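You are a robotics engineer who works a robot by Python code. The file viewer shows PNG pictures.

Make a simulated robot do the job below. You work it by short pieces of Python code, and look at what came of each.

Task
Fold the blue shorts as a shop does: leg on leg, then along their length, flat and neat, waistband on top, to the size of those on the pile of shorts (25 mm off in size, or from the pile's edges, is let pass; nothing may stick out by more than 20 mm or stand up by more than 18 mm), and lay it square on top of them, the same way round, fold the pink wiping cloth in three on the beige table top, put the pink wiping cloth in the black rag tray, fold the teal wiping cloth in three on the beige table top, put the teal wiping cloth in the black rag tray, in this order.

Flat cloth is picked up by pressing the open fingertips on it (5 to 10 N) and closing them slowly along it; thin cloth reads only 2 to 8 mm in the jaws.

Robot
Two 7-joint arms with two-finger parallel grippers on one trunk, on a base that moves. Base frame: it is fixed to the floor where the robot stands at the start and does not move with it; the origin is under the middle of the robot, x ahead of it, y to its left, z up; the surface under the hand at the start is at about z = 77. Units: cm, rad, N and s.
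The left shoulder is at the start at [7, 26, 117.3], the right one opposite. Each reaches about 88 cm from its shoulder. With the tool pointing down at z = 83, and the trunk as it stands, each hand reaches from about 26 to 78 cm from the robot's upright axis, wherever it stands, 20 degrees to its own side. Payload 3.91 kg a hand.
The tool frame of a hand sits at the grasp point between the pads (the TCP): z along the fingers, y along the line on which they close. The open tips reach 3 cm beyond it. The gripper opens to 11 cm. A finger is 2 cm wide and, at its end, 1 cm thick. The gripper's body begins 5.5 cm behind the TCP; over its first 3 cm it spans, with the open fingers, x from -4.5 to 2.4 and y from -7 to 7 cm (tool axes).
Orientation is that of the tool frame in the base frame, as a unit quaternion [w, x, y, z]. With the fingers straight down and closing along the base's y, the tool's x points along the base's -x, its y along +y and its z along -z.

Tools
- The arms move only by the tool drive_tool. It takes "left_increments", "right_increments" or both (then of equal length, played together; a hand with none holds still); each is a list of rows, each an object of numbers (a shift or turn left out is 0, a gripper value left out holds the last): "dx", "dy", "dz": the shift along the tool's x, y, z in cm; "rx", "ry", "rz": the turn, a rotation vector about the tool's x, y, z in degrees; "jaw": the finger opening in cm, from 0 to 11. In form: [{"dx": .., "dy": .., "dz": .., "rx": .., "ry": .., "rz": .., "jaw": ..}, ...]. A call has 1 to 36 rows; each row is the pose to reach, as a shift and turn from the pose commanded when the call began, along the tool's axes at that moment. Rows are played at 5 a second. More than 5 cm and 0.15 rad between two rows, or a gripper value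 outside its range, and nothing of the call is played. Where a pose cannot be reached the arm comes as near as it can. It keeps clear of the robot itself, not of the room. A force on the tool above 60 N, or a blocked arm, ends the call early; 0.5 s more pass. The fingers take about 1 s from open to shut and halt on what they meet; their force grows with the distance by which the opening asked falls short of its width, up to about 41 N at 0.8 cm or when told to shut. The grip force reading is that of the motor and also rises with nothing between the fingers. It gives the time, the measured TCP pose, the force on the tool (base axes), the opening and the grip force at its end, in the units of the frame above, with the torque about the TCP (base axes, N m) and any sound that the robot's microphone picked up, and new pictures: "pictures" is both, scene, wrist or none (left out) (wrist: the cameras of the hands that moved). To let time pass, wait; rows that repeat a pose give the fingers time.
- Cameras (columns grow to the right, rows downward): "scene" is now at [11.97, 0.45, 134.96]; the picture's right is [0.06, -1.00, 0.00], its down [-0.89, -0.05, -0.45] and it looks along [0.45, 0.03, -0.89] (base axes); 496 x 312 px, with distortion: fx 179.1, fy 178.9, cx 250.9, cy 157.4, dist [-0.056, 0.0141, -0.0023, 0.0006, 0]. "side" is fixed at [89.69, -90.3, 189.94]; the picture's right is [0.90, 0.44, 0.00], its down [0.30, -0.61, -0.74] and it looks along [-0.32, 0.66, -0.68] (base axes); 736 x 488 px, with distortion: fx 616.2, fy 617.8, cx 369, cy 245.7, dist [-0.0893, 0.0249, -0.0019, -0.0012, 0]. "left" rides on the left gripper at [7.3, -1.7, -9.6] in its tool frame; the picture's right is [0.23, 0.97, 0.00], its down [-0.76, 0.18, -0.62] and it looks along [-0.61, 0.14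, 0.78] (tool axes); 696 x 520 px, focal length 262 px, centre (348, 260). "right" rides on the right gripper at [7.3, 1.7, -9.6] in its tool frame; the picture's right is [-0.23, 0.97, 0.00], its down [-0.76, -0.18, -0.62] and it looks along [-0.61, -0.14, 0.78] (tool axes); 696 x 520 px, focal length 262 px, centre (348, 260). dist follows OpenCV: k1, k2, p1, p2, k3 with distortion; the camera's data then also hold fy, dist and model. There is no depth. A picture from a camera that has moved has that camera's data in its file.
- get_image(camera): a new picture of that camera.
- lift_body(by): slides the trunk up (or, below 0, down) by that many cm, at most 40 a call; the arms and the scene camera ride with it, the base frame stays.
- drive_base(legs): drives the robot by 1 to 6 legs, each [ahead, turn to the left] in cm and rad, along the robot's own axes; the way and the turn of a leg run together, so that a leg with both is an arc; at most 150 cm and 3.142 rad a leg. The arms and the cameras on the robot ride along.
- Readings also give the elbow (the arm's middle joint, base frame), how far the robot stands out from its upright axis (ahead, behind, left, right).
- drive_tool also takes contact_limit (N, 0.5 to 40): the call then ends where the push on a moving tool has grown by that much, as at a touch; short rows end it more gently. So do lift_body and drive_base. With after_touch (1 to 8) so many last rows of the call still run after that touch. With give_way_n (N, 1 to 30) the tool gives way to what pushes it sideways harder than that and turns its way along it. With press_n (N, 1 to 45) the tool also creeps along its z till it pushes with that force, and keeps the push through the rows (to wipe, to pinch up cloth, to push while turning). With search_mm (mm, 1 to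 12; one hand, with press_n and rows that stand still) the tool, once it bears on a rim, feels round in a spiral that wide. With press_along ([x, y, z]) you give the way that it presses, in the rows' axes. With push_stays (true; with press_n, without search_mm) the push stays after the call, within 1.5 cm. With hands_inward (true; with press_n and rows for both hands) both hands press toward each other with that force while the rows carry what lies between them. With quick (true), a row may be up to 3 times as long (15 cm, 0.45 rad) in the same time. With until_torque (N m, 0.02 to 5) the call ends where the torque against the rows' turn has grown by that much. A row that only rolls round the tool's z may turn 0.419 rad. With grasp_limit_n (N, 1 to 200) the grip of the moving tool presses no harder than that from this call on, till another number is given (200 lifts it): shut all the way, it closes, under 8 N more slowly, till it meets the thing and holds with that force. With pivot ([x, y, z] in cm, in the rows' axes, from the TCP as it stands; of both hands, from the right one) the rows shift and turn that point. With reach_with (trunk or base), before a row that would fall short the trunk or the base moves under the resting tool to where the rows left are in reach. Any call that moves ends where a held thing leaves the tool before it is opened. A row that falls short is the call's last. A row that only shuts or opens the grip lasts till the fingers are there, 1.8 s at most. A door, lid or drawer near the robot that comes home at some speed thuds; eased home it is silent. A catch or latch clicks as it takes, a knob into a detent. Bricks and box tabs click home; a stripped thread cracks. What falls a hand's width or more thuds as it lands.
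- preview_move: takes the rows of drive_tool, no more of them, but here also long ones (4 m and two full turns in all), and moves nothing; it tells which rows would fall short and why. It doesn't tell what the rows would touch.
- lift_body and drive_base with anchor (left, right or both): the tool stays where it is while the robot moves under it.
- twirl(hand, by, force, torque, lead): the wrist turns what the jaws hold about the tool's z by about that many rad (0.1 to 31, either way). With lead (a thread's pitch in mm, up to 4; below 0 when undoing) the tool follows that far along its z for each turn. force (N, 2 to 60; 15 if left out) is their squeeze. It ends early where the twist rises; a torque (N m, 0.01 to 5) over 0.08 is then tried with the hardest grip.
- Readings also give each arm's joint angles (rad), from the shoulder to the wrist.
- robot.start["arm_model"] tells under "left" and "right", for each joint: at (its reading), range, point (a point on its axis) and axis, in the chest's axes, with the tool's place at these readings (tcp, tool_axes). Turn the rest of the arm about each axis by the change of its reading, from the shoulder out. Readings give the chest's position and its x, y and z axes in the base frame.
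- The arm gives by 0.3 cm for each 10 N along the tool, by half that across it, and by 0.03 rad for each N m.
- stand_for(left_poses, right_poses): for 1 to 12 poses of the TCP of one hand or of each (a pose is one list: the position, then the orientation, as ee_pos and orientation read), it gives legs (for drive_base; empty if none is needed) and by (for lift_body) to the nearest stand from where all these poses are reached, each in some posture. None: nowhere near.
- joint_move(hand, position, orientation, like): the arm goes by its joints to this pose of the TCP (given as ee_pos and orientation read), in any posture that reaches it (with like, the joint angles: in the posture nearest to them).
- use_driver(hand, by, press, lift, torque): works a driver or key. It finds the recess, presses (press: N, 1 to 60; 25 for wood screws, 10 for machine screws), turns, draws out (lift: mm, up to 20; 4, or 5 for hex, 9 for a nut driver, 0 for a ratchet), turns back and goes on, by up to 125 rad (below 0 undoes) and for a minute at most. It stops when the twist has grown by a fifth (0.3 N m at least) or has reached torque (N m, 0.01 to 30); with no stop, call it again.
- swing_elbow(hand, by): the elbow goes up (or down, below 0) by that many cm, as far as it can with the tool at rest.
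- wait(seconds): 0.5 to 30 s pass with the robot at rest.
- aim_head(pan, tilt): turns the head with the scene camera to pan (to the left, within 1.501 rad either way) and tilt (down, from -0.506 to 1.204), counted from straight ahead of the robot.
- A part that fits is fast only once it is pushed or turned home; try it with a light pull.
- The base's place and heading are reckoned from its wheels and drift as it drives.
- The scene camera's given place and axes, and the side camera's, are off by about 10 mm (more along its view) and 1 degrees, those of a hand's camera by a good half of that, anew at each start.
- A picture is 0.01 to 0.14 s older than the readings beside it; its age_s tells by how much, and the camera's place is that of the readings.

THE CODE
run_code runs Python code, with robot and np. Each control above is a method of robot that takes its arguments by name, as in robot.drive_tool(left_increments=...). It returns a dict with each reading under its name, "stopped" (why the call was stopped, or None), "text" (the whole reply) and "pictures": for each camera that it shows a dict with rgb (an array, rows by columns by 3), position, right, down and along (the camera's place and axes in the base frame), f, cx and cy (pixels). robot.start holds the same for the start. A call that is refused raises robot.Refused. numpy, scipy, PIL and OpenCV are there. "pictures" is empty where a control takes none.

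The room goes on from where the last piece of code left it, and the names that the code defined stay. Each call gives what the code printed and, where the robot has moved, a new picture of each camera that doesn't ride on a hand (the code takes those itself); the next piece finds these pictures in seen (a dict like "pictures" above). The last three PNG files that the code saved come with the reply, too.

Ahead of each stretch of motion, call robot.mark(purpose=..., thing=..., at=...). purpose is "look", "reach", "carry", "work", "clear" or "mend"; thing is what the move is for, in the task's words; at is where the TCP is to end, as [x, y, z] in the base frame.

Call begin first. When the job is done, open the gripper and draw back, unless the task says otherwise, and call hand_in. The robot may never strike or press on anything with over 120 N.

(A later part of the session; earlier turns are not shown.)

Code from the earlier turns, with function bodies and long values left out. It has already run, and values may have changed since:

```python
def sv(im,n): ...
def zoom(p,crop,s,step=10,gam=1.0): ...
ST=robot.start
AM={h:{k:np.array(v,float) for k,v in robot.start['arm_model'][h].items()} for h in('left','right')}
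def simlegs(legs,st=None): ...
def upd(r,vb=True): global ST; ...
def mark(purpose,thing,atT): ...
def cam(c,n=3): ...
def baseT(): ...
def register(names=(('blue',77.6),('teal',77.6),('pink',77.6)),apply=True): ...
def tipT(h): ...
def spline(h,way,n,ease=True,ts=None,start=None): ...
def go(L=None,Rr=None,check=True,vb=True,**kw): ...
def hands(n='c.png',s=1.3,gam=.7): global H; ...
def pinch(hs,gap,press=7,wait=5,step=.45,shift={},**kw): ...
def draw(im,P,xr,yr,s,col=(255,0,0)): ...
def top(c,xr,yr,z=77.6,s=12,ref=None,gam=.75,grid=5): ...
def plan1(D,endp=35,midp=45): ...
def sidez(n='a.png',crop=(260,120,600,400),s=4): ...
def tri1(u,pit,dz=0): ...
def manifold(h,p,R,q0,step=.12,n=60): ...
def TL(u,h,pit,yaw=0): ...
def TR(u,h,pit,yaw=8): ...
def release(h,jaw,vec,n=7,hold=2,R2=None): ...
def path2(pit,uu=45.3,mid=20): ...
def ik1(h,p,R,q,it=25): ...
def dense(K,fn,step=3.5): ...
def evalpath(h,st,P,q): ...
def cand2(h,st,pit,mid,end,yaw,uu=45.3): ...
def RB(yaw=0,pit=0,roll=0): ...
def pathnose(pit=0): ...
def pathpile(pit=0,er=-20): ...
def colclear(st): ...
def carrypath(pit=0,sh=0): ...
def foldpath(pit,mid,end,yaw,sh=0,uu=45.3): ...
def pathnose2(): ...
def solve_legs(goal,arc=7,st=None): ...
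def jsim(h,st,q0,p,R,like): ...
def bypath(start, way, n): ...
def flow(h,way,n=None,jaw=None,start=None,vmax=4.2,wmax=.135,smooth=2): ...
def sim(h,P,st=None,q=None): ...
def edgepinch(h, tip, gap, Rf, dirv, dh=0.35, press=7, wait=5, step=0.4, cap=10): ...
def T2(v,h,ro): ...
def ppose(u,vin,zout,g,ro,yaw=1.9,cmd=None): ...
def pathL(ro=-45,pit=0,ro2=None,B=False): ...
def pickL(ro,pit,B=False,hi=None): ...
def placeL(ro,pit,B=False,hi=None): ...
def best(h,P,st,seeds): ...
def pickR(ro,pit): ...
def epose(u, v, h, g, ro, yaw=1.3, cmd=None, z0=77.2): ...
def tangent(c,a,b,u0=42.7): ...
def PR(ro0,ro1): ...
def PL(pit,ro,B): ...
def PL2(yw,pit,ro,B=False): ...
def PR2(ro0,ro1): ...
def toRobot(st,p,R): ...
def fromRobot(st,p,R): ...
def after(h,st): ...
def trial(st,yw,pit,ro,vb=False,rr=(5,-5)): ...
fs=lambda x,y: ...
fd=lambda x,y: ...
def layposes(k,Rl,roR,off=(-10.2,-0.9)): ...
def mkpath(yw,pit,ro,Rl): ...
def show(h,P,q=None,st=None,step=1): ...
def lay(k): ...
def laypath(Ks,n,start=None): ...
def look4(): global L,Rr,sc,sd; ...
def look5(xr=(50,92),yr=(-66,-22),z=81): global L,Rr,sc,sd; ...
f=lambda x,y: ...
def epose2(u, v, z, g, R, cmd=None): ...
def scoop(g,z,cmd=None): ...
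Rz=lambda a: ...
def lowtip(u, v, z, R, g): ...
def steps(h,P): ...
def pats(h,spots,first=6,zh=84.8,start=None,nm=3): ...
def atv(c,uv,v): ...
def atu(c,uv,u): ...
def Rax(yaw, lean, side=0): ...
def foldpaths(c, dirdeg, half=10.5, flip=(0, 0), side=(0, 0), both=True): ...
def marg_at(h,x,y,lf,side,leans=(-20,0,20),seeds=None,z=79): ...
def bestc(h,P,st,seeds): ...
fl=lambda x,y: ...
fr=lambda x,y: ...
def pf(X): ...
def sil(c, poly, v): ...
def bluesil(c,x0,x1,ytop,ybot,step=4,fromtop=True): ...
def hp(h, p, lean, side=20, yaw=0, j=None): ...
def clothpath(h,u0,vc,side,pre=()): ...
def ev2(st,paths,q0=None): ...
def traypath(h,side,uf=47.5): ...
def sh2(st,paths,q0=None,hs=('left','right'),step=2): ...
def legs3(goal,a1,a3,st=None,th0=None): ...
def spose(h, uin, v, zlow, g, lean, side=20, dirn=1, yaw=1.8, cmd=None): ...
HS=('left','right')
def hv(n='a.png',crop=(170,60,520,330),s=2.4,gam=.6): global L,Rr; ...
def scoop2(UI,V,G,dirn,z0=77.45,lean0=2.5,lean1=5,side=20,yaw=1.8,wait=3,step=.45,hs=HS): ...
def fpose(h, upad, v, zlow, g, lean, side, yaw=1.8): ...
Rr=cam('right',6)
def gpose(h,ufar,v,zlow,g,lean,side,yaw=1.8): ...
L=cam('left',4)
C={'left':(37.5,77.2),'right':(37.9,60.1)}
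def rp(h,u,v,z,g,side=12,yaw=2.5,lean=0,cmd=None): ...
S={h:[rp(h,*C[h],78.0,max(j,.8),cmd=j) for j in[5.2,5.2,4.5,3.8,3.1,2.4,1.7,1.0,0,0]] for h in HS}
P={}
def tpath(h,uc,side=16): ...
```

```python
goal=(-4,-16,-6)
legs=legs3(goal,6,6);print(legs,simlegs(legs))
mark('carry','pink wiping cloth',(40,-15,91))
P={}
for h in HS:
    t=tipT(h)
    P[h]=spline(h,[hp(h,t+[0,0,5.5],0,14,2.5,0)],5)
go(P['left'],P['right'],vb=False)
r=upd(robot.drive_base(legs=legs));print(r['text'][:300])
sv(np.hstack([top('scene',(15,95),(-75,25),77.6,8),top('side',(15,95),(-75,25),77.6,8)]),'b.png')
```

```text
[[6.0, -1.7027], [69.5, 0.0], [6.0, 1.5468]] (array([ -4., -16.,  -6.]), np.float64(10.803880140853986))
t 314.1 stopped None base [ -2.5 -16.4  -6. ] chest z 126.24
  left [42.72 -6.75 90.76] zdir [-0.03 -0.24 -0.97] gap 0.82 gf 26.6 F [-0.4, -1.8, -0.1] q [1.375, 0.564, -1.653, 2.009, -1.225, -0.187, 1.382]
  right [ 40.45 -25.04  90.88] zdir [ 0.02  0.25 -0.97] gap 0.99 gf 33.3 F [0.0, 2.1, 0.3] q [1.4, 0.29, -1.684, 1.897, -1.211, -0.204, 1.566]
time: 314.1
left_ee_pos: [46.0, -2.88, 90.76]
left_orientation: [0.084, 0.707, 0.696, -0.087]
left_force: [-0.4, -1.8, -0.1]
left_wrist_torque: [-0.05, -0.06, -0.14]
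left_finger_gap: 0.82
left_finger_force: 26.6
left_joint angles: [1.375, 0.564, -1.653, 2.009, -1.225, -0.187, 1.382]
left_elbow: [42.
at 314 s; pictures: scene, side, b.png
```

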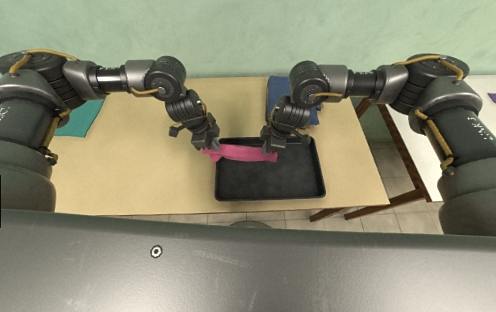

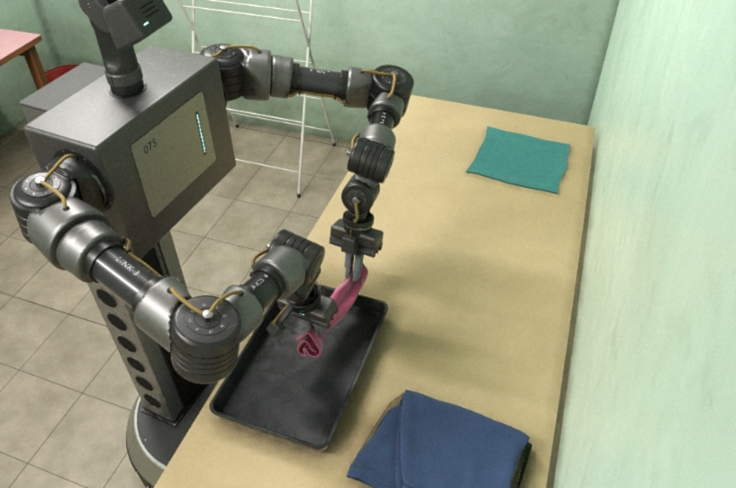

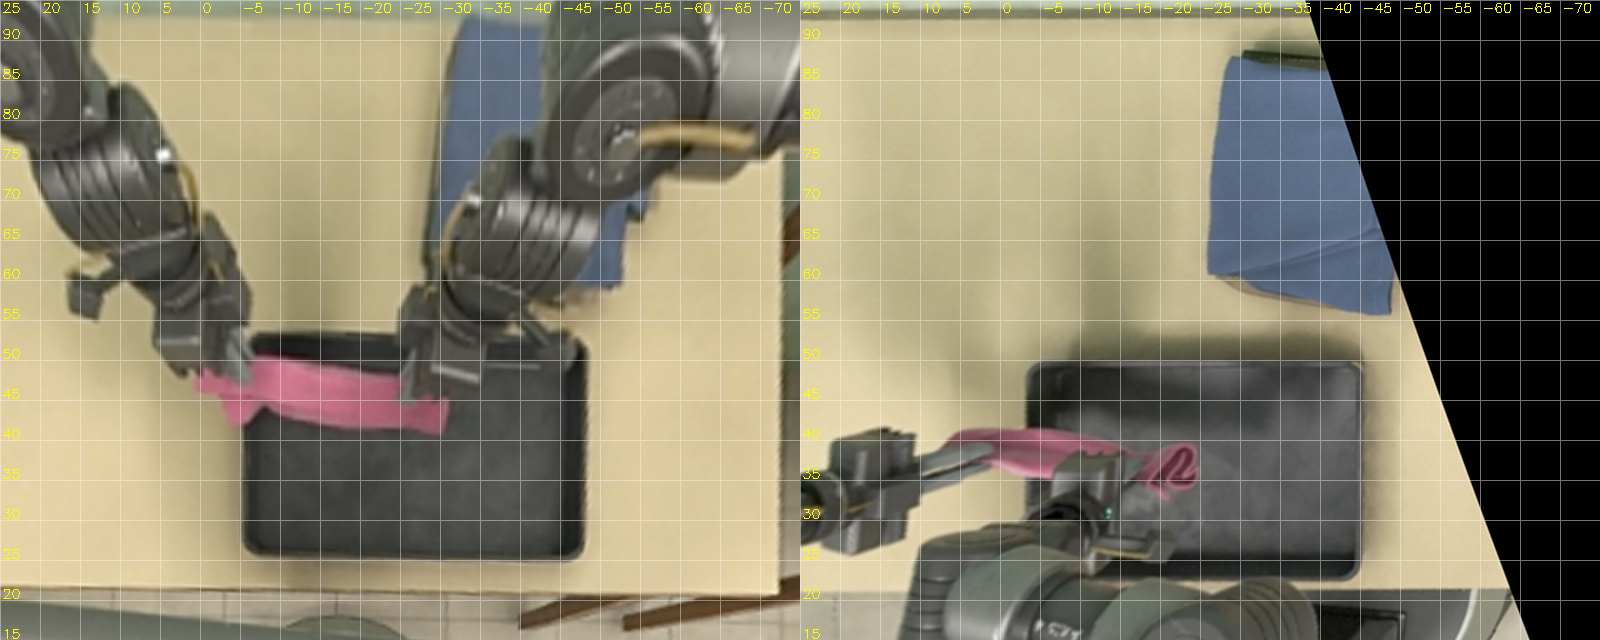

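```python
register(names=(('teal',77.6),));register(names=(('teal',77.6),));print(baseT(),tipT('left'),tipT('right'))
sv(np.hstack([top('scene',(18,58),(-52,2),81,14,gam=.5),top('side',(18,58),(-52,2),81,14,gam=.5)]),'b.png')
hv()
sv(np.hstack([top(L,(18,58),(-52,2),77.6,14,gam=.5),top(Rr,(18,58),(-52,2),77.6,14,gam=.5)]),'c.png')
```

```text
shift at table middle [-1.02  0.4   0.83] inliers 0.16 n [] 6708
shift at table middle [ 0.06 -0.   -0.03] inliers 0.16 n [] 6692
(np.float64(-2.96327891796042), np.float64(-16.805574055061676), np.float64(-5.209096666103806)) [41.99 -7.25 87.85] [ 40.11 -24.11  87.97]
at 314 s; pictures: b.png, a.png, c.png
```

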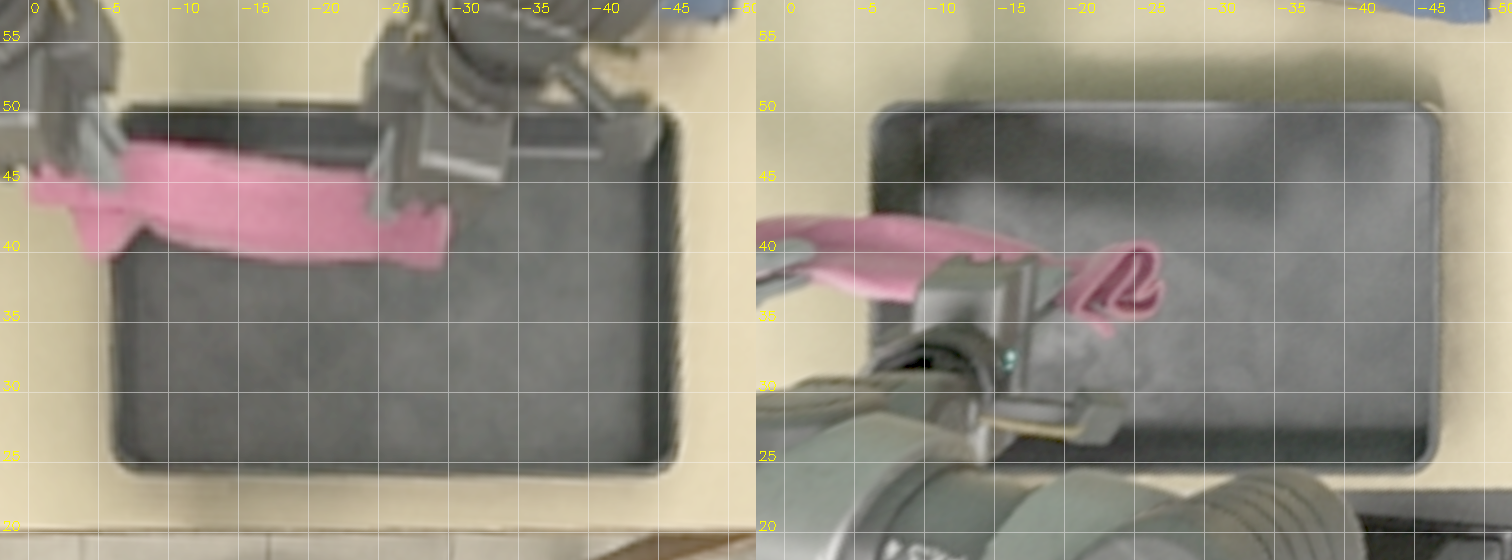

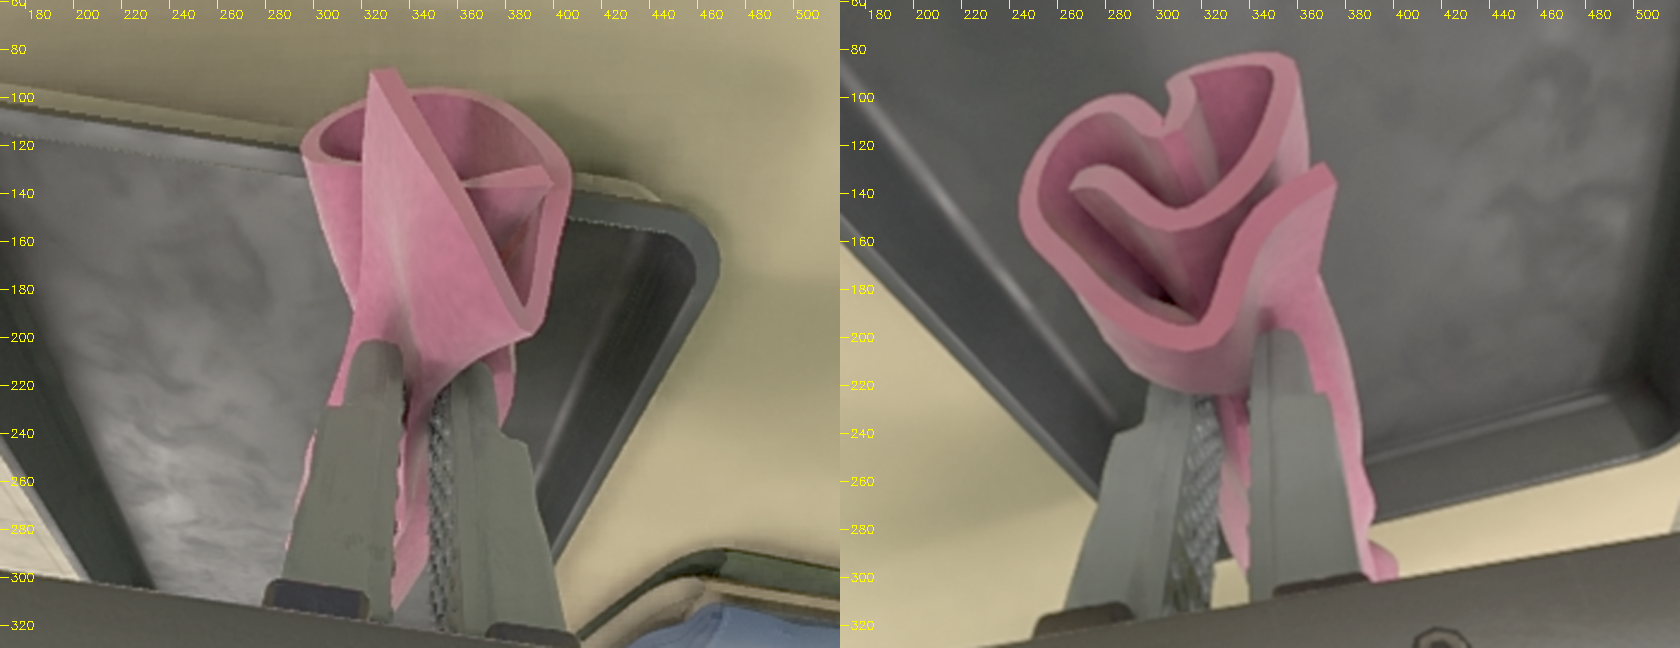

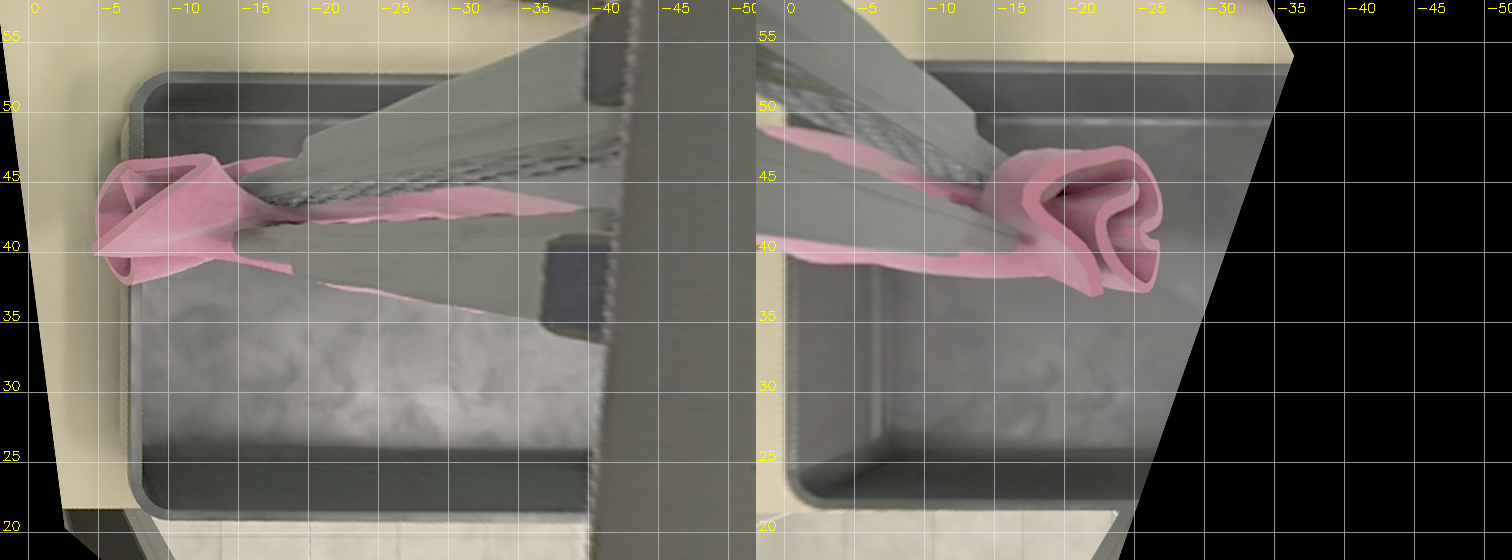

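```python
mark('carry','pink wiping cloth',(43.4,-26.2,82))
C={'left':(43.6,-17.75),'right':(43.25,-34.7)}
P={}
for h in HS:
    t=tipT(h);c=np.array(C[h]);m=t[:2]+.75*(c-t[:2])
    P[h]=spline(h,[hp(h,(*m,86.6),0,13.5,-1,0),hp(h,(*c,82.5),0,12.5,.3,0),hp(h,(*c,79.2),0,12,.3,0)],13)
    print(steps(h,P[h]));sim(h,P[h])
print([round(np.linalg.norm((a[0]+3*a[1][:,2])-(b[0]+3*b[1][:,2])),2) for a,b in zip(P['left'],P['right'])])
go(P['left'],P['right'])
hv()
```

```text
(np.float64(1.69), 0.014)
left rows 13 margin 0.23 jump 0.05 end [ 1.24  0.24 -1.73  1.62 -1.13 -0.3   1.4 ]
(np.float64(1.72), 0.015)
right rows 13 margin 0.26 jump 0.06 end [ 1.29  0.47 -1.78  1.68 -1.07 -0.19  1.05]
[np.float64(16.94), np.float64(16.91), np.float64(16.88), np.float64(16.86), np.float64(16.84), np.float64(16.84), np.float64(16.84), np.float64(16.87), np.float64(16.92), np.float64(16.95), np.float64(16.96), np.float64(16.96), np.float64(16.95)]
t 317.4 stopped None base [ -3.  -16.8  -5.2] chest z 126.32
  left [ 43.58 -17.17  82.17] zdir [ 0.   -0.21 -0.98] gap 0.8 gf 26.5 F [0.3, -2.0, 1.4] q [1.229, 0.241, -1.707, 1.616, -1.141, -0.309, 1.384]
  right [ 43.26 -35.32  82.2 ] zdir [-0.    0.21 -0.98] gap 0.93 gf 40.8 F [-0.6, 1.6, 4.6] q [1.283, 0.471, -1.777, 1.677, -1.068, -0.187, 1.049]
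at 317 s; pictures: scene, side, a.png
```

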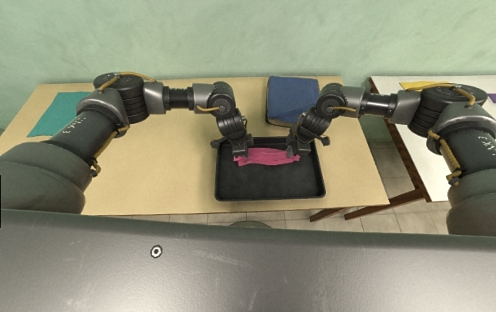

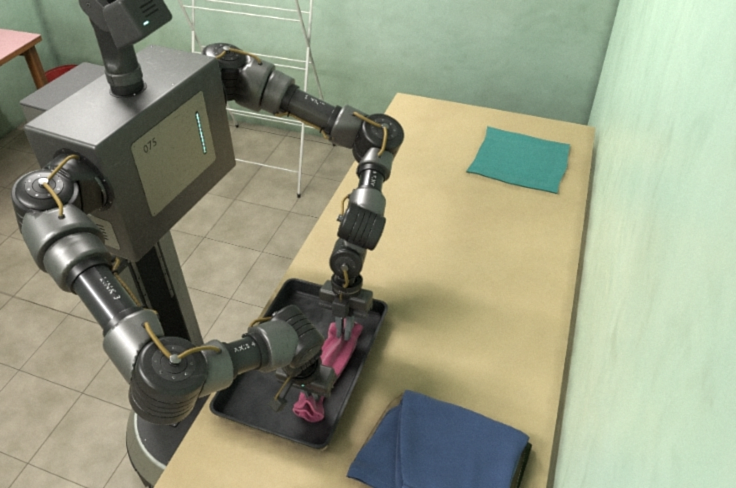

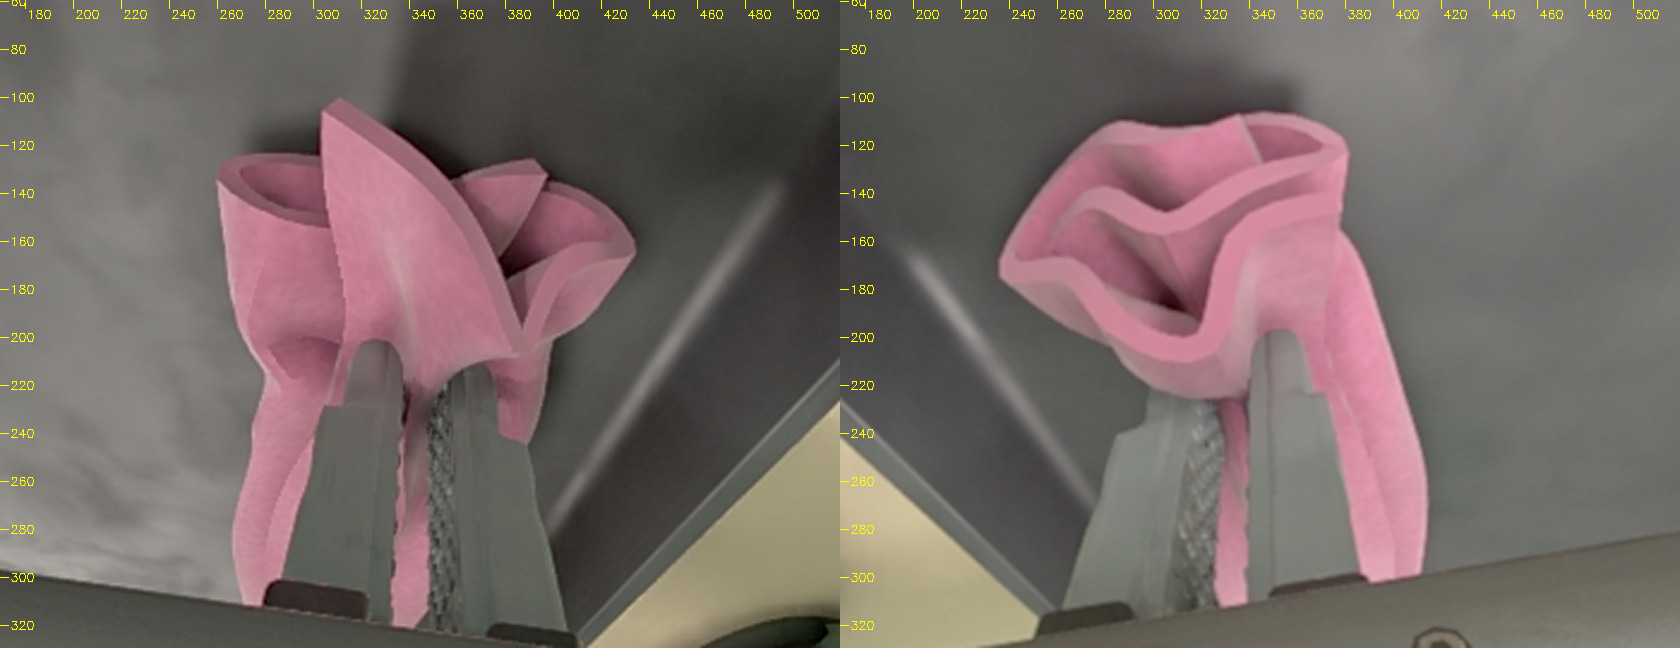

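```python
mark('clear','pink wiping cloth',(43.4,-26.2,88))
P={}
for h in HS:
    c=C[h]
    P[h]=[hp(h,(*c,z),0,12,.3,j) for z,j in((79.1,1.7),(78.95,2.5),(78.85,3.3),(78.8,4.1),(78.8,4.8),(78.8,5.3))]
    P[h]+=spline(h,[hp(h,(*c,85),0,14,.3,5.3)],6,start=P[h][-1])
go(P['left'],P['right'])
hv()
sv(np.hstack([top(L,(32,54),(-30,-6),78.4,26,grid=2),top(Rr,(32,54),(-46,-22),78.4,26,grid=2)]),'b.png')
sv(np.hstack([top('scene',(18,58),(-52,2),78.6,14,gam=.6),top('side',(18,58),(-52,2),78.6,14,gam=.6)]),'c.png')
```

```text
t 320.2 stopped None base [ -3.  -16.8  -5.2] chest z 126.21
  left [ 43.65 -17.01  87.9 ] zdir [ 0.   -0.24 -0.97] gap 5.24 gf 0.0 F [0.0, -0.3, 0.0] q [1.326, 0.276, -1.66, 1.749, -1.211, -0.251, 1.504]
  right [ 43.25 -35.39  87.82] zdir [ 0.    0.24 -0.97] gap 5.32 gf 0.1 F [0.0, 0.4, 0.3] q [1.367, 0.518, -1.712, 1.799, -1.147, -0.133, 1.134]
at 320 s; pictures: scene, side, a.png, b.png, c.png
```

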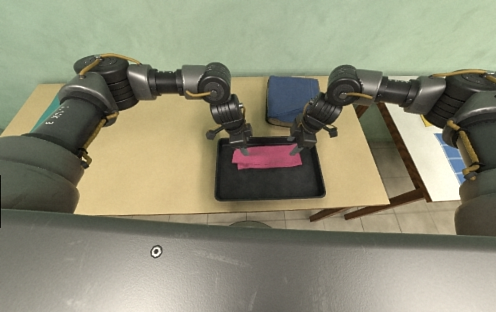

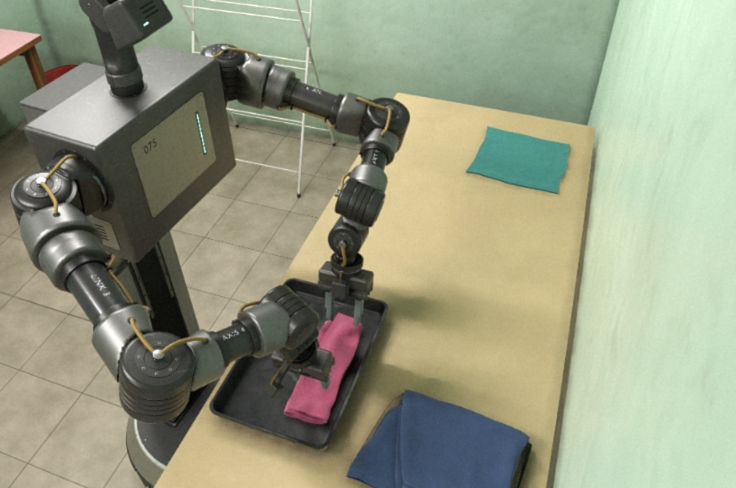

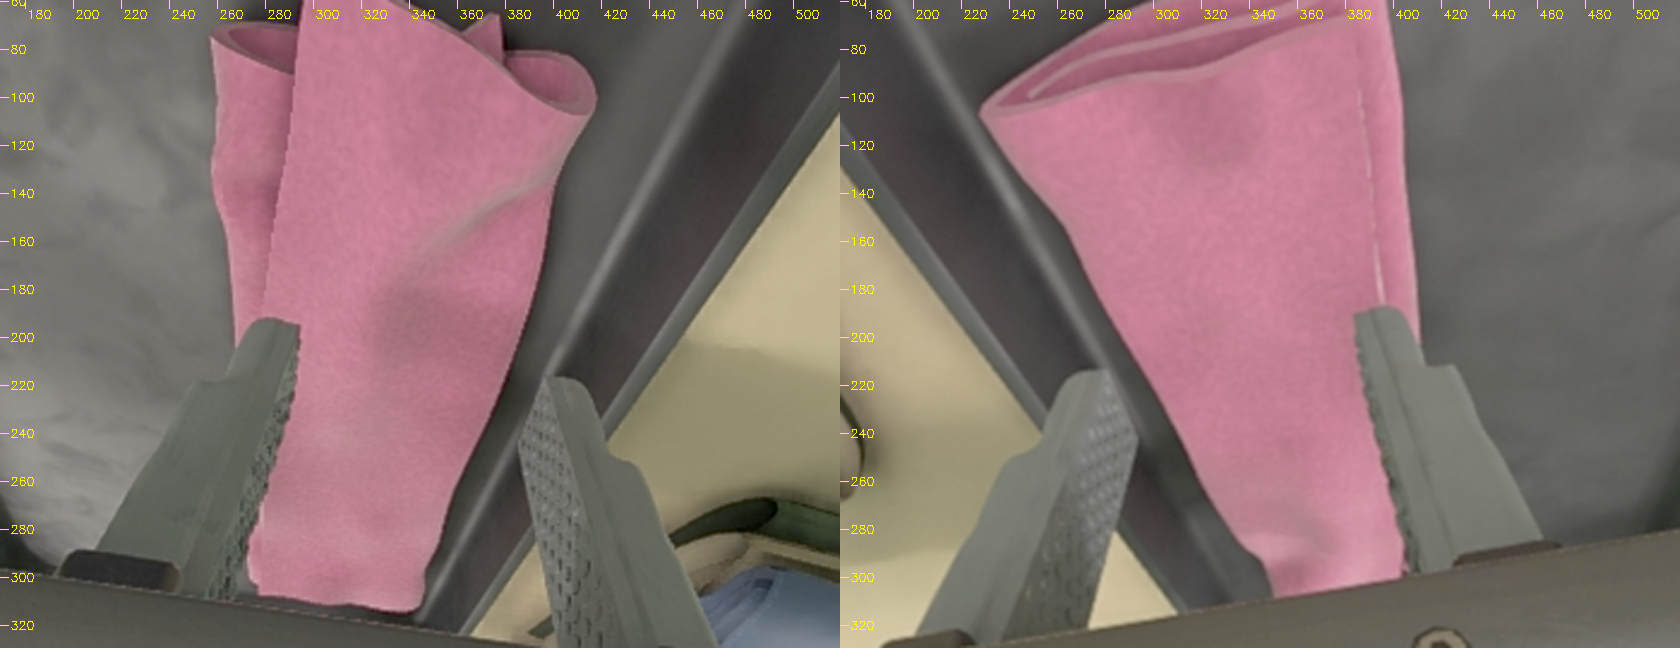

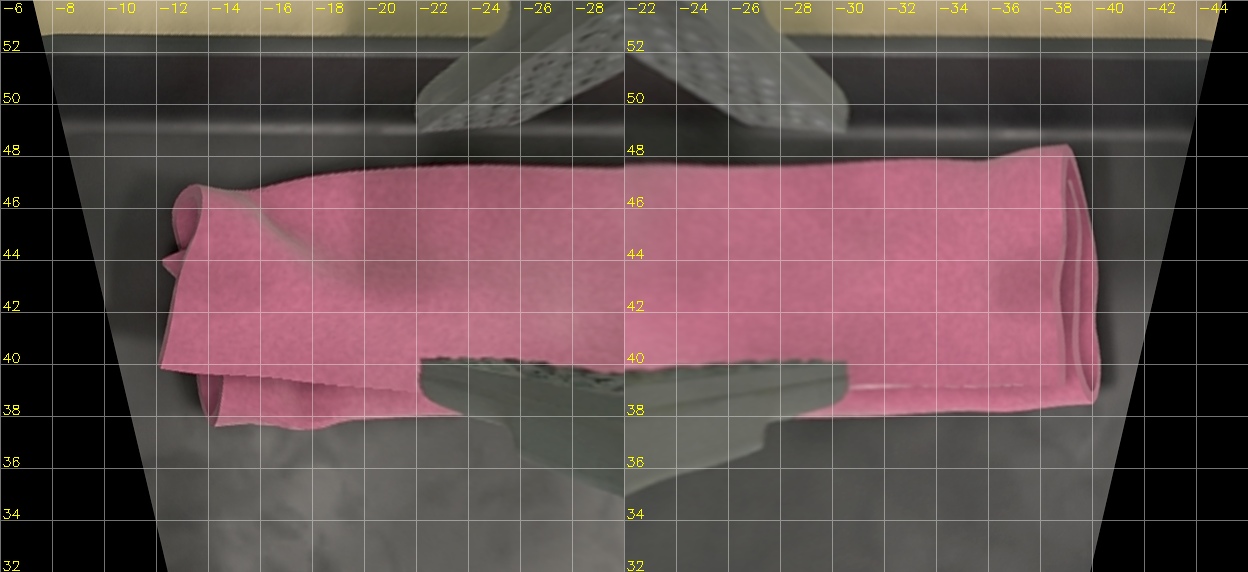

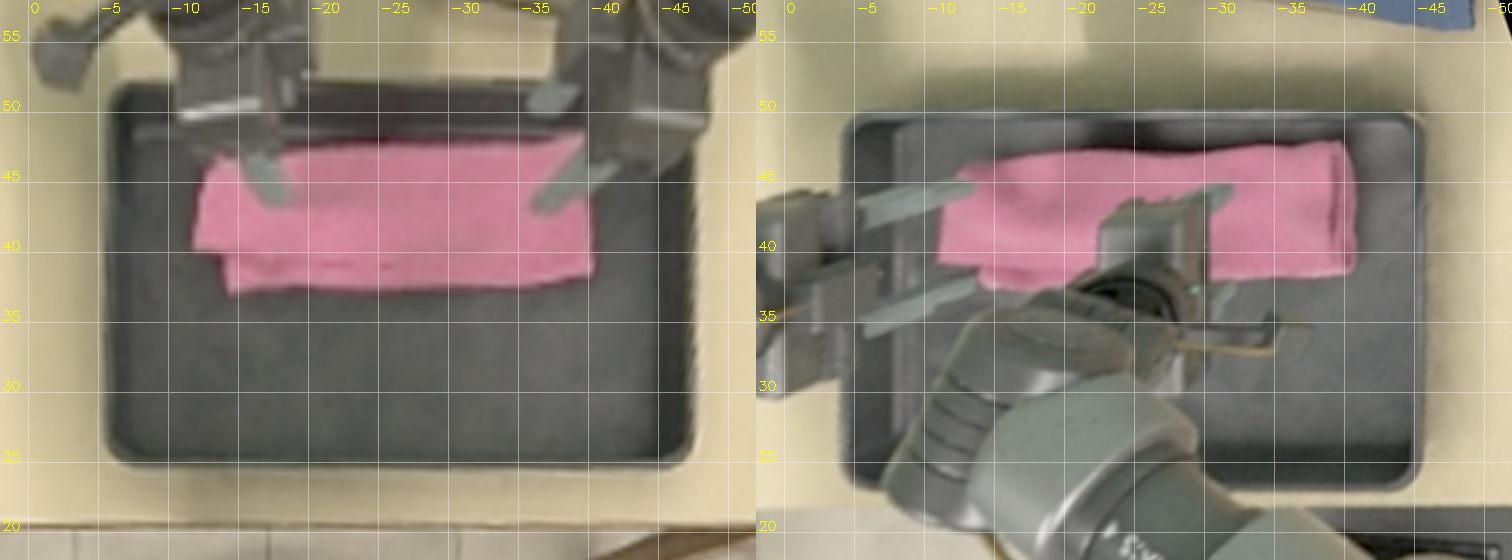

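```python
L=cam('left',8);sv(zoom(L,(235,20,445,220),6,10,.7),'a.png')
sd=cam('side',10);sc=cam('scene',10)
sv(np.hstack([zoom(sd,(300,295,380,375),10,10,.7),zoom(sc,(222,132,262,172),20,5,.7)]),'b.png')
for px in[(405,82),(418,98),(412,107),(395,103),(378,65),(258,73),(295,52)]:
    print(px,atv(L,px,-12.3),atv(L,px,-13))
```

```text
(405, 82) [ 45.6 -12.3  79.4] [ 46.1 -13.   76.9]
(418, 98) [ 46.1 -12.3  81.1] [ 46.7 -13.   78.9]
(412, 107) [ 45.6 -12.3  82.4] [ 46.2 -13.   80.4]
(395, 103) [ 44.8 -12.3  82.5] [ 45.2 -13.   80.5]
(378, 65) [ 44.1 -12.3  78. ] [ 44.4 -13.   75.2]
(258, 73) [ 39.  -12.3  83.3] [ 38.5 -13.   81.5]
(295, 52) [ 39.8 -12.3  79.7] [ 39.5 -13.   77.3]
at 320 s; pictures: a.png, b.png
```

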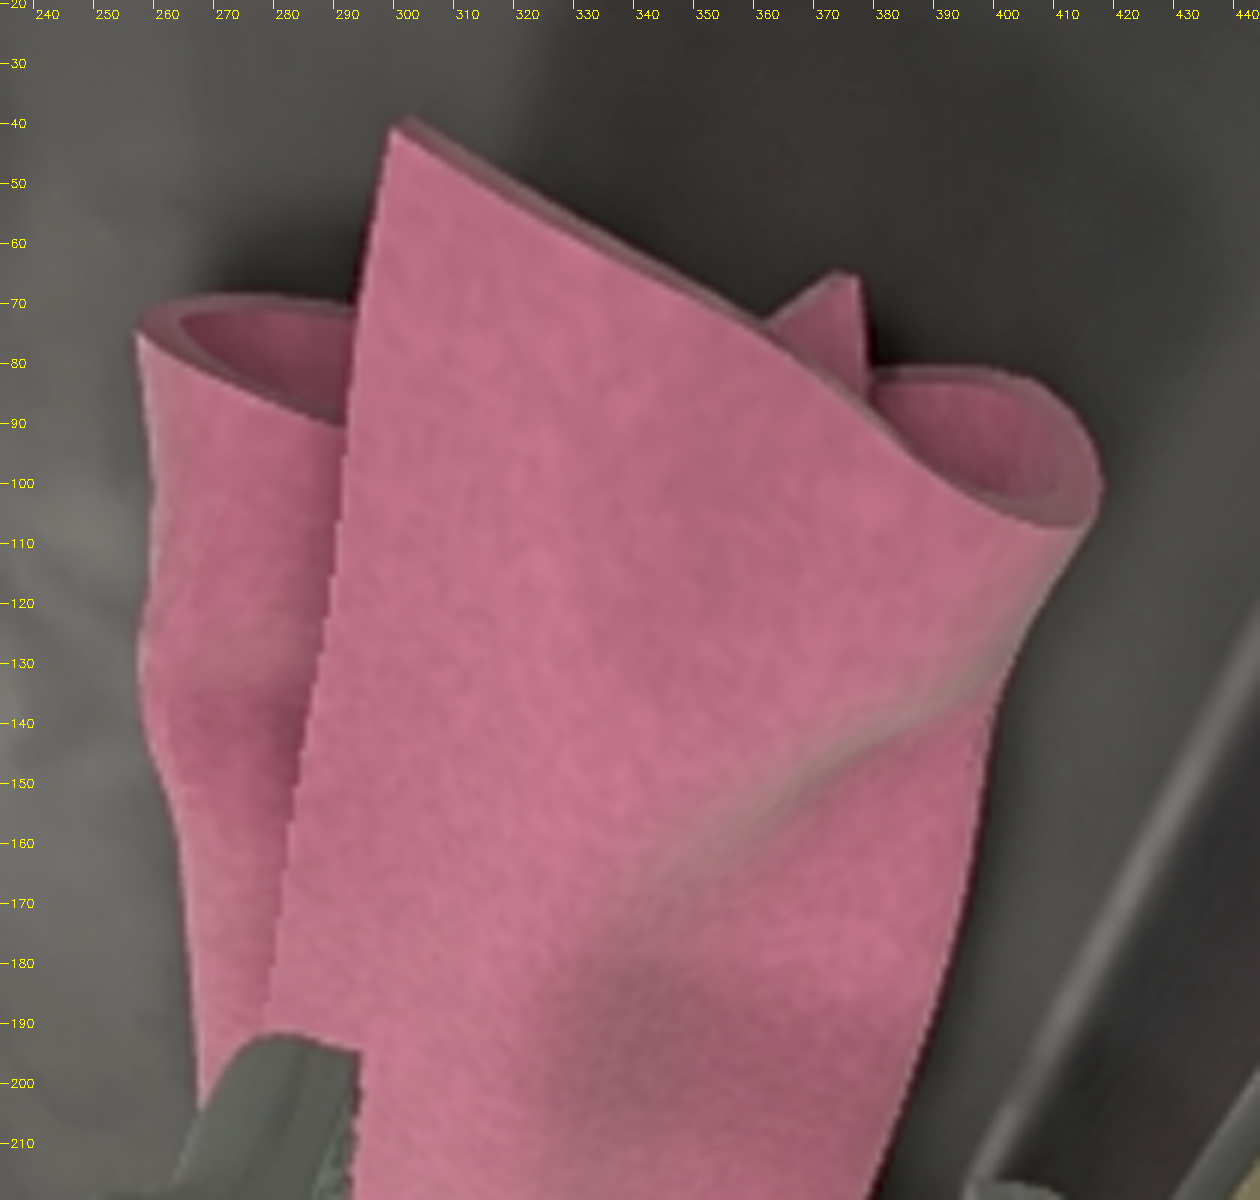

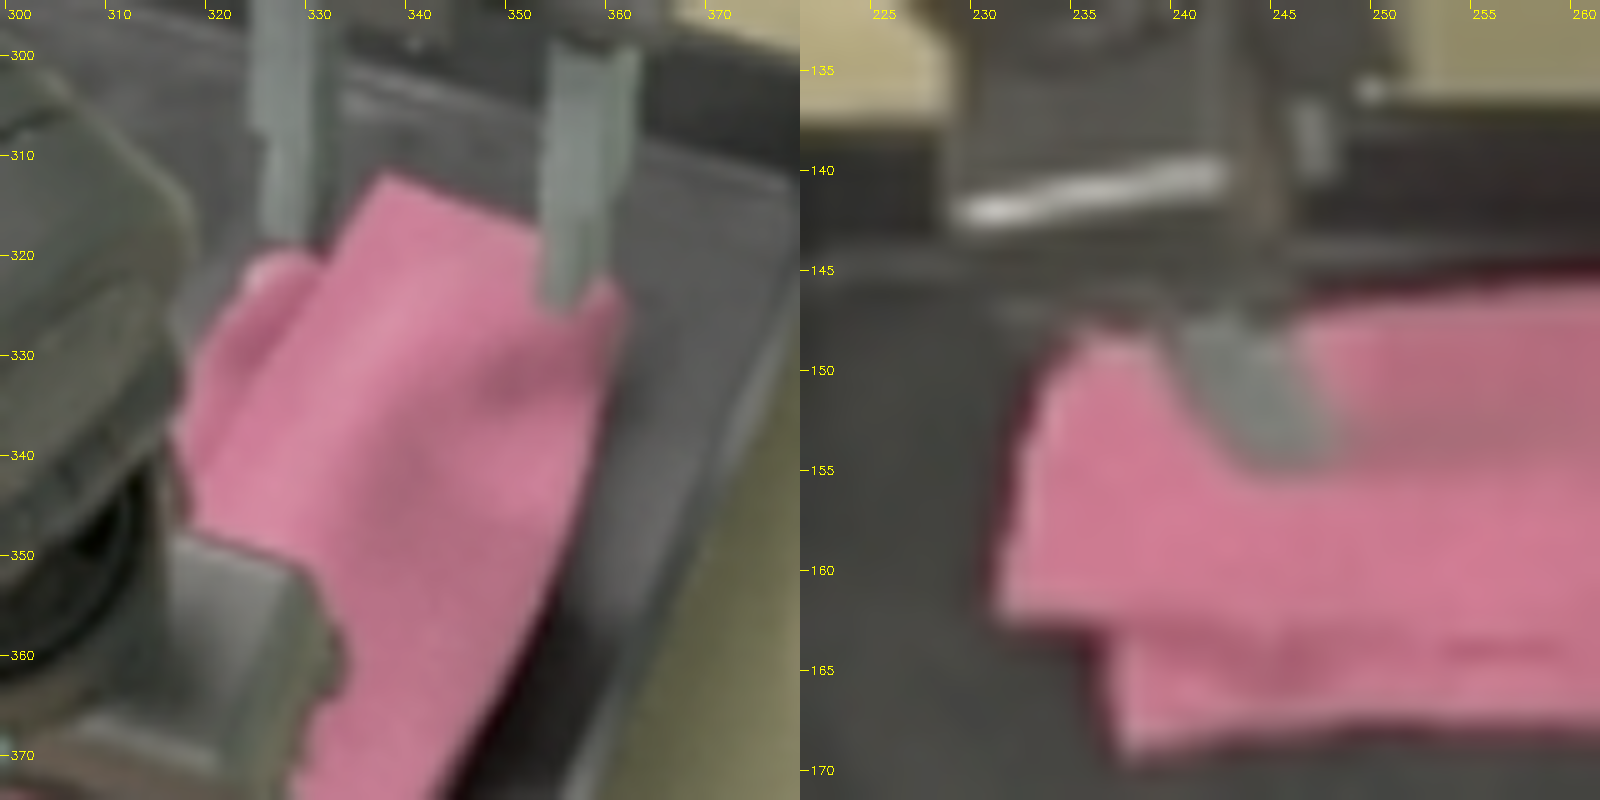

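```python
mark('work','pink wiping cloth',(42.6,-26,81.5))
P={}
for h,u,v,dv,g,z,le in(('left',42.4,-16.6,1.7,6.0,78.15,1.5),('right',43.2,-35.2,-.4,5.3,78.3,0)):
    Q=[rp(h,u,v,80.8,g,10,.3,le),rp(h,u,v,z+.2,g,10,.3,le)]
    P[h]=spline(h,Q,6)+[rp(h,u,v+dv*k,z,g,10,.3,le) for k in(.1,.4,.7,1,1)]
    P[h]+=spline(h,[rp(h,u,v+dv,81,g,11,.3,le),rp(h,u,v+dv*.5,86.5,4,15,.3,0)],7,start=P[h][-1])
    print(steps(h,P[h]));sim(h,P[h])
go(P['left'],P['right'])
L=cam('left',6);Rr=cam('right',6)
sv(np.hstack([top(L,(32,54),(-30,-6),78.4,26,grid=2),top(Rr,(32,54),(-46,-22),78.4,26,grid=2)]),'b.png')
sv(np.hstack([zoom(L,(225,10,455,220),4,20,.7),zoom(cam('side',10),(270,290,390,430),6,10,.7)]),'a.png')
```

```text
(np.float64(1.5), 0.026)
left rows 18 margin 0.24 jump 0.03 end [ 1.35  0.35 -1.64  1.87 -1.22 -0.25  1.55]
(np.float64(1.49), 0.024)
right rows 18 margin 0.31 jump 0.03 end [ 1.39  0.56 -1.69  1.83 -1.16 -0.1   1.14]
t 324.5 stopped None base [ -3.  -16.8  -5.2] chest z 126.2
  left [ 42.39 -14.93  89.59] zdir [ 0.   -0.27 -0.96] gap 3.95 gf 0.1 F [0.0, 0.0, 0.2] q [1.34, 0.354, -1.639, 1.878, -1.218, -0.257, 1.55]
  right [ 43.18 -36.2   89.63] zdir [-0.    0.26 -0.96] gap 3.91 gf 0.1 F [0.1, 0.3, 0.4] q [1.401, 0.557, -1.709, 1.836, -1.141, -0.089, 1.141]
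at 325 s; pictures: scene, side, b.png, a.png
```

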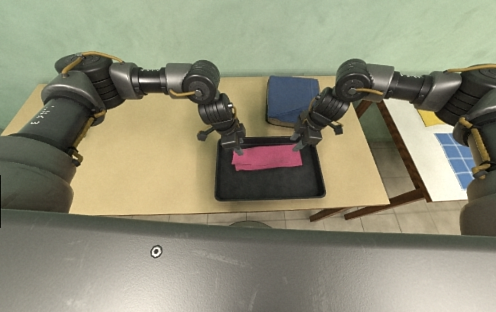

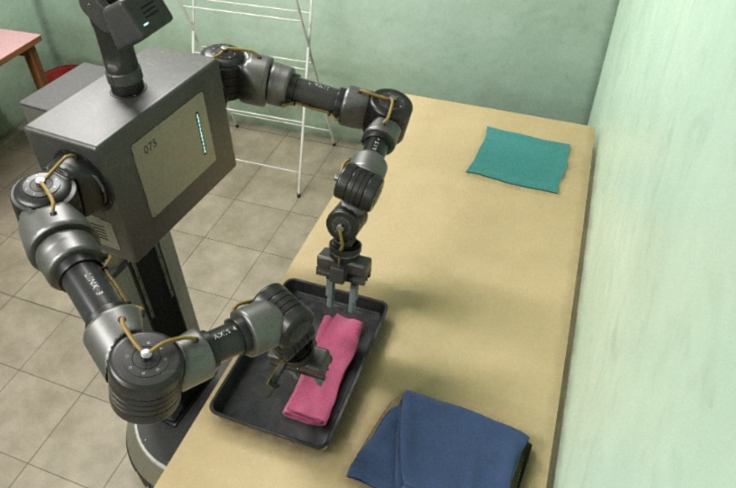

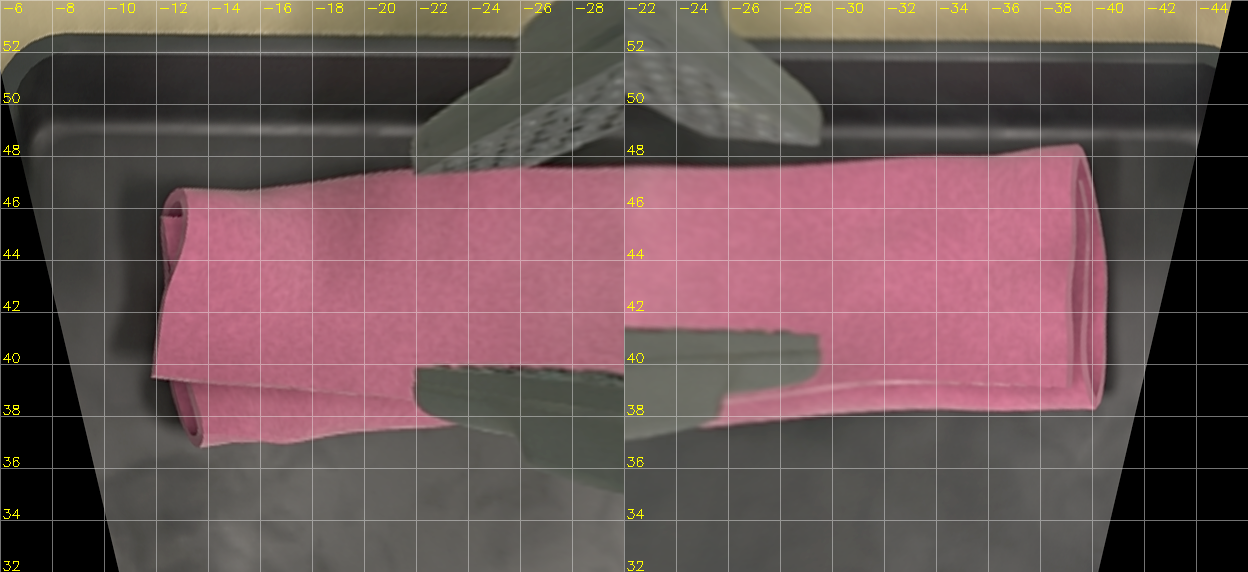

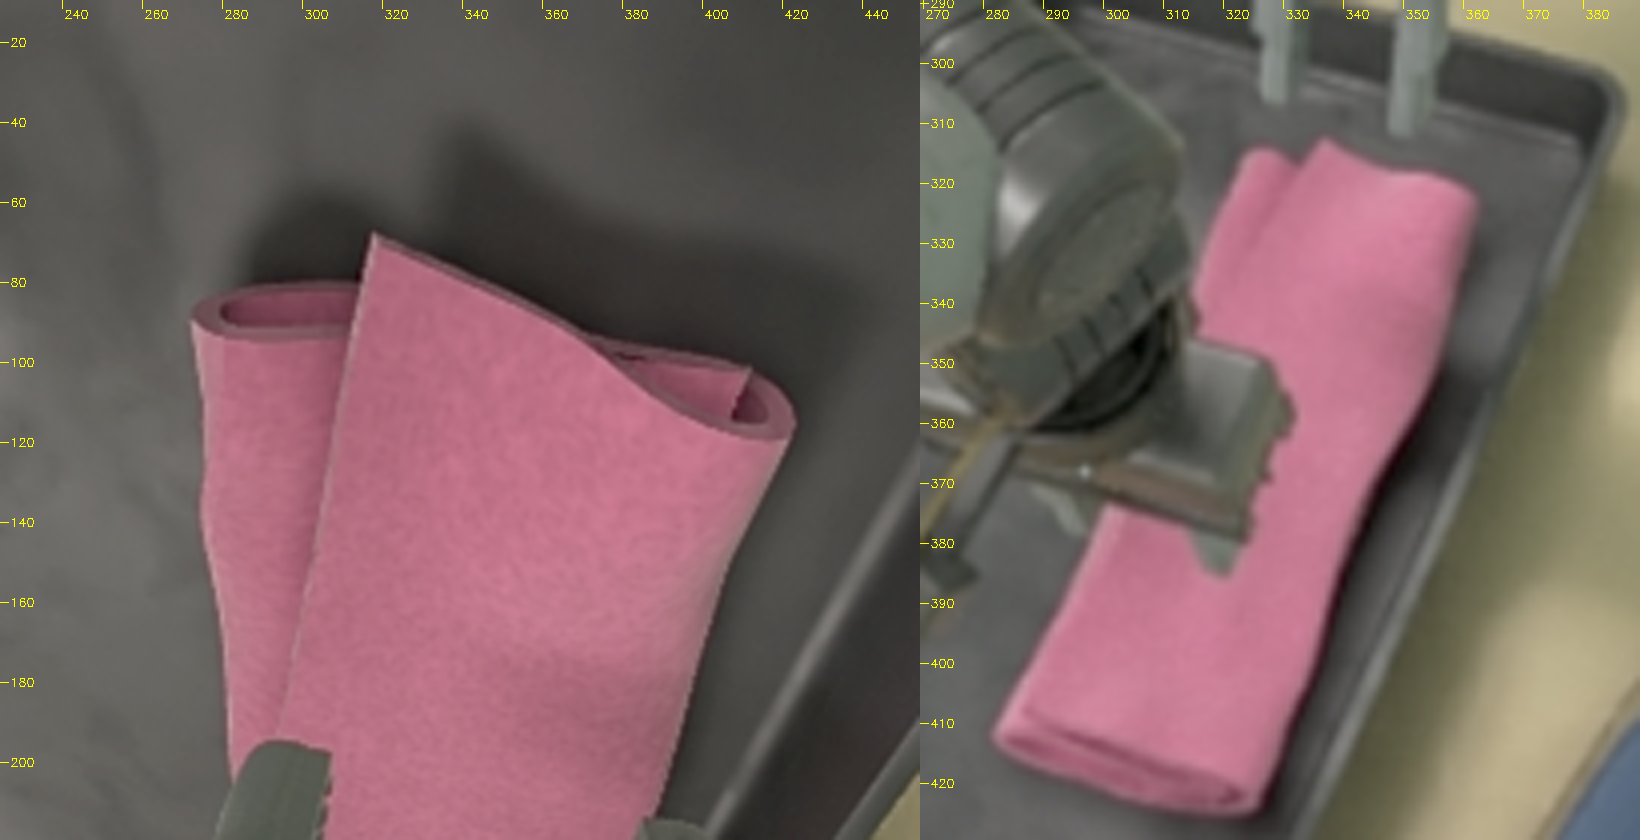

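```python
print(AM['left']['range'].round(2))
qs={h:np.array(ST[h+'_joint angles']) for h in HS}
def tealpath(h,drag=0,le1=-20):
    u0,vc,yw=(57.0,79.3,-2) if h=='left' else (56.0,60.3,-2)
    K=[(u0+1.2,4,2.5,20),(u0+2,.4,5,20)];u0-=drag
    if drag:K+=[(u0+2,1,5,20)]
    K+=[(u0+8,5.5,-2,20),(u0+16,1.8,le1,22),(u0+20,5,-10,20),(u0+26.3,.4,-5,20),(u0+19,6.5,8,20),(u0+10.5,2.3,25,20),(u0+11,6,8,20),(u0+14,1,0,12),(u0+14,10,0,14)]
    return dense(K,lambda k:hp(h,(k[0],vc,77.3+k[1]),k[2],k[3],yw),step=5)
for drag,us in((0,(16,19,22)),(8,(14,17)),(16,(10,))):
  res=[]
  for u in us:
    for v in(52,56):
      for a in(0,8,16):
        for lf in(3,6,9):
          m,o,_=ev2((u,v,a,lf),lambda h:tealpath(h,drag));res.append((m,u,v,a,lf,o))
  res.sort(reverse=True);print('drag',drag)
  for r_ in res[:8]:print(r_)
```

```text
[[-1.15  2.97]
 [-0.4   2.57]
 [-2.57  2.57]
 [ 0.03  2.51]
 [-1.47  1.47]
 [-2.01  2.01]
 [-3.    3.  ]]
drag 0
(0.2, 22, 56, 0, 6, [0.2, 0.2])
(0.17, 22, 56, 0, 3, [0.17, 0.19])
(0.14, 22, 56, 0, 9, [0.24, 0.14])
(0.13, 22, 52, 0, 3, [0.14, 0.13])
(0.06, 22, 56, 8, 3, [0.06, 0.21])
(0.03, 22, 52, 8, 3, [0.03, 0.19])
(0.03, 19, 52, 0, 3, [0.06, 0.03])
(-1, 22, 56, 16, 9, [-1, 0.26])
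drag 8
(0.23, 17, 56, 8, 9, [0.23, 0.23])
(0.22, 17, 56, 0, 9, [0.26, 0.22])
(0.21, 17, 56, 0, 6, [0.24, 0.21])
(0.21, 17, 52, 8, 9, [0.21, 0.21])
(0.2, 17, 56, 8, 6, [0.2, 0.21])
(0.19, 17, 56, 0, 3, [0.19, 0.19])
(0.19, 14, 56, 0, 6, [0.22, 0.19])
(0.18, 17, 52, 8, 6, [0.18, 0.19])
drag 16
(0.22, 10, 56, 8, 9, [0.26, 0.22])
(0.21, 10, 56, 0, 9, [0.27, 0.21])
(0.2, 10, 56, 0, 6, [0.23, 0.2])
(0.2, 10, 52, 8, 9, [0.23, 0.2])
(0.19, 10, 56, 8, 6, [0.22, 0.19])
(0.19, 10, 52, 0, 9, [0.27, 0.19])
(0.18, 10, 52, 0, 6, [0.24, 0.18])
(0.17, 10, 52, 8, 6, [0.2, 0.17])
at 325 s; pictures: none, as the robot has not moved
```

```python
goal=(9.5,56.5,6)
for a3 in(14,18,22):
    legs=legs3(goal,6,a3);print(legs,simlegs(legs))
legs=legs3(goal,6,18)
assert simlegs(legs)[1]<17
mark('reach','teal wiping cloth',(56,57,89.6))
r=upd(robot.drive_base(legs=legs))
register(names=(('teal',77.6),));register(names=(('teal',77.6),));print(baseT(),tipT('left'),tipT('right'))
sv(np.hstack([top('scene',(45,95),(45,100),77.6,13),top('side',(45,95),(45,100),77.6,13)]),'b.png')
```

```text
[[6.0, 1.662], [60.21, 0.0], [14.0, -1.4664]] (array([ 9.5, 56.5,  6. ]), np.float64(11.971802510675634))
[[6.0, 1.6983], [57.34, 0.0], [18.0, -1.5027]] (array([ 9.5, 56.5,  6. ]), np.float64(12.640060128880688))
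[[6.0, 1.736], [54.49, 0.0], [22.0, -1.5403]] (array([ 9.5, 56.5,  6. ]), np.float64(13.31668622986111))
t 336.0 stopped None base [12.5 56.   2.8] chest z 126.19
  left [56.88 64.08 89.56] zdir [ 0.04 -0.26 -0.96] gap 3.95 gf 0.1 F [0.1, 0.0, 0.3] q [1.339, 0.354, -1.637, 1.878, -1.218, -0.253, 1.539]
  right [60.66 43.18 89.59] zdir [-0.04  0.26 -0.96] gap 3.91 gf 0.1 F [-0.4, 0.2, 0.4] q [1.4, 0.555, -1.707, 1.836, -1.145, -0.091, 1.141]
shift at table middle [-1.06  0.8   0.48] inliers 0.22 n [104] 5347
shift at table middle [ 0.   -0.    0.02] inliers 0.22 n [91] 5341
(np.float64(11.099347923975028), np.float64(56.42451032513062), np.float64(3.3102053062648693)) [55.51 64.1  86.67] [59.24 44.8  86.7 ]
at 336 s; pictures: scene, side, b.png
```

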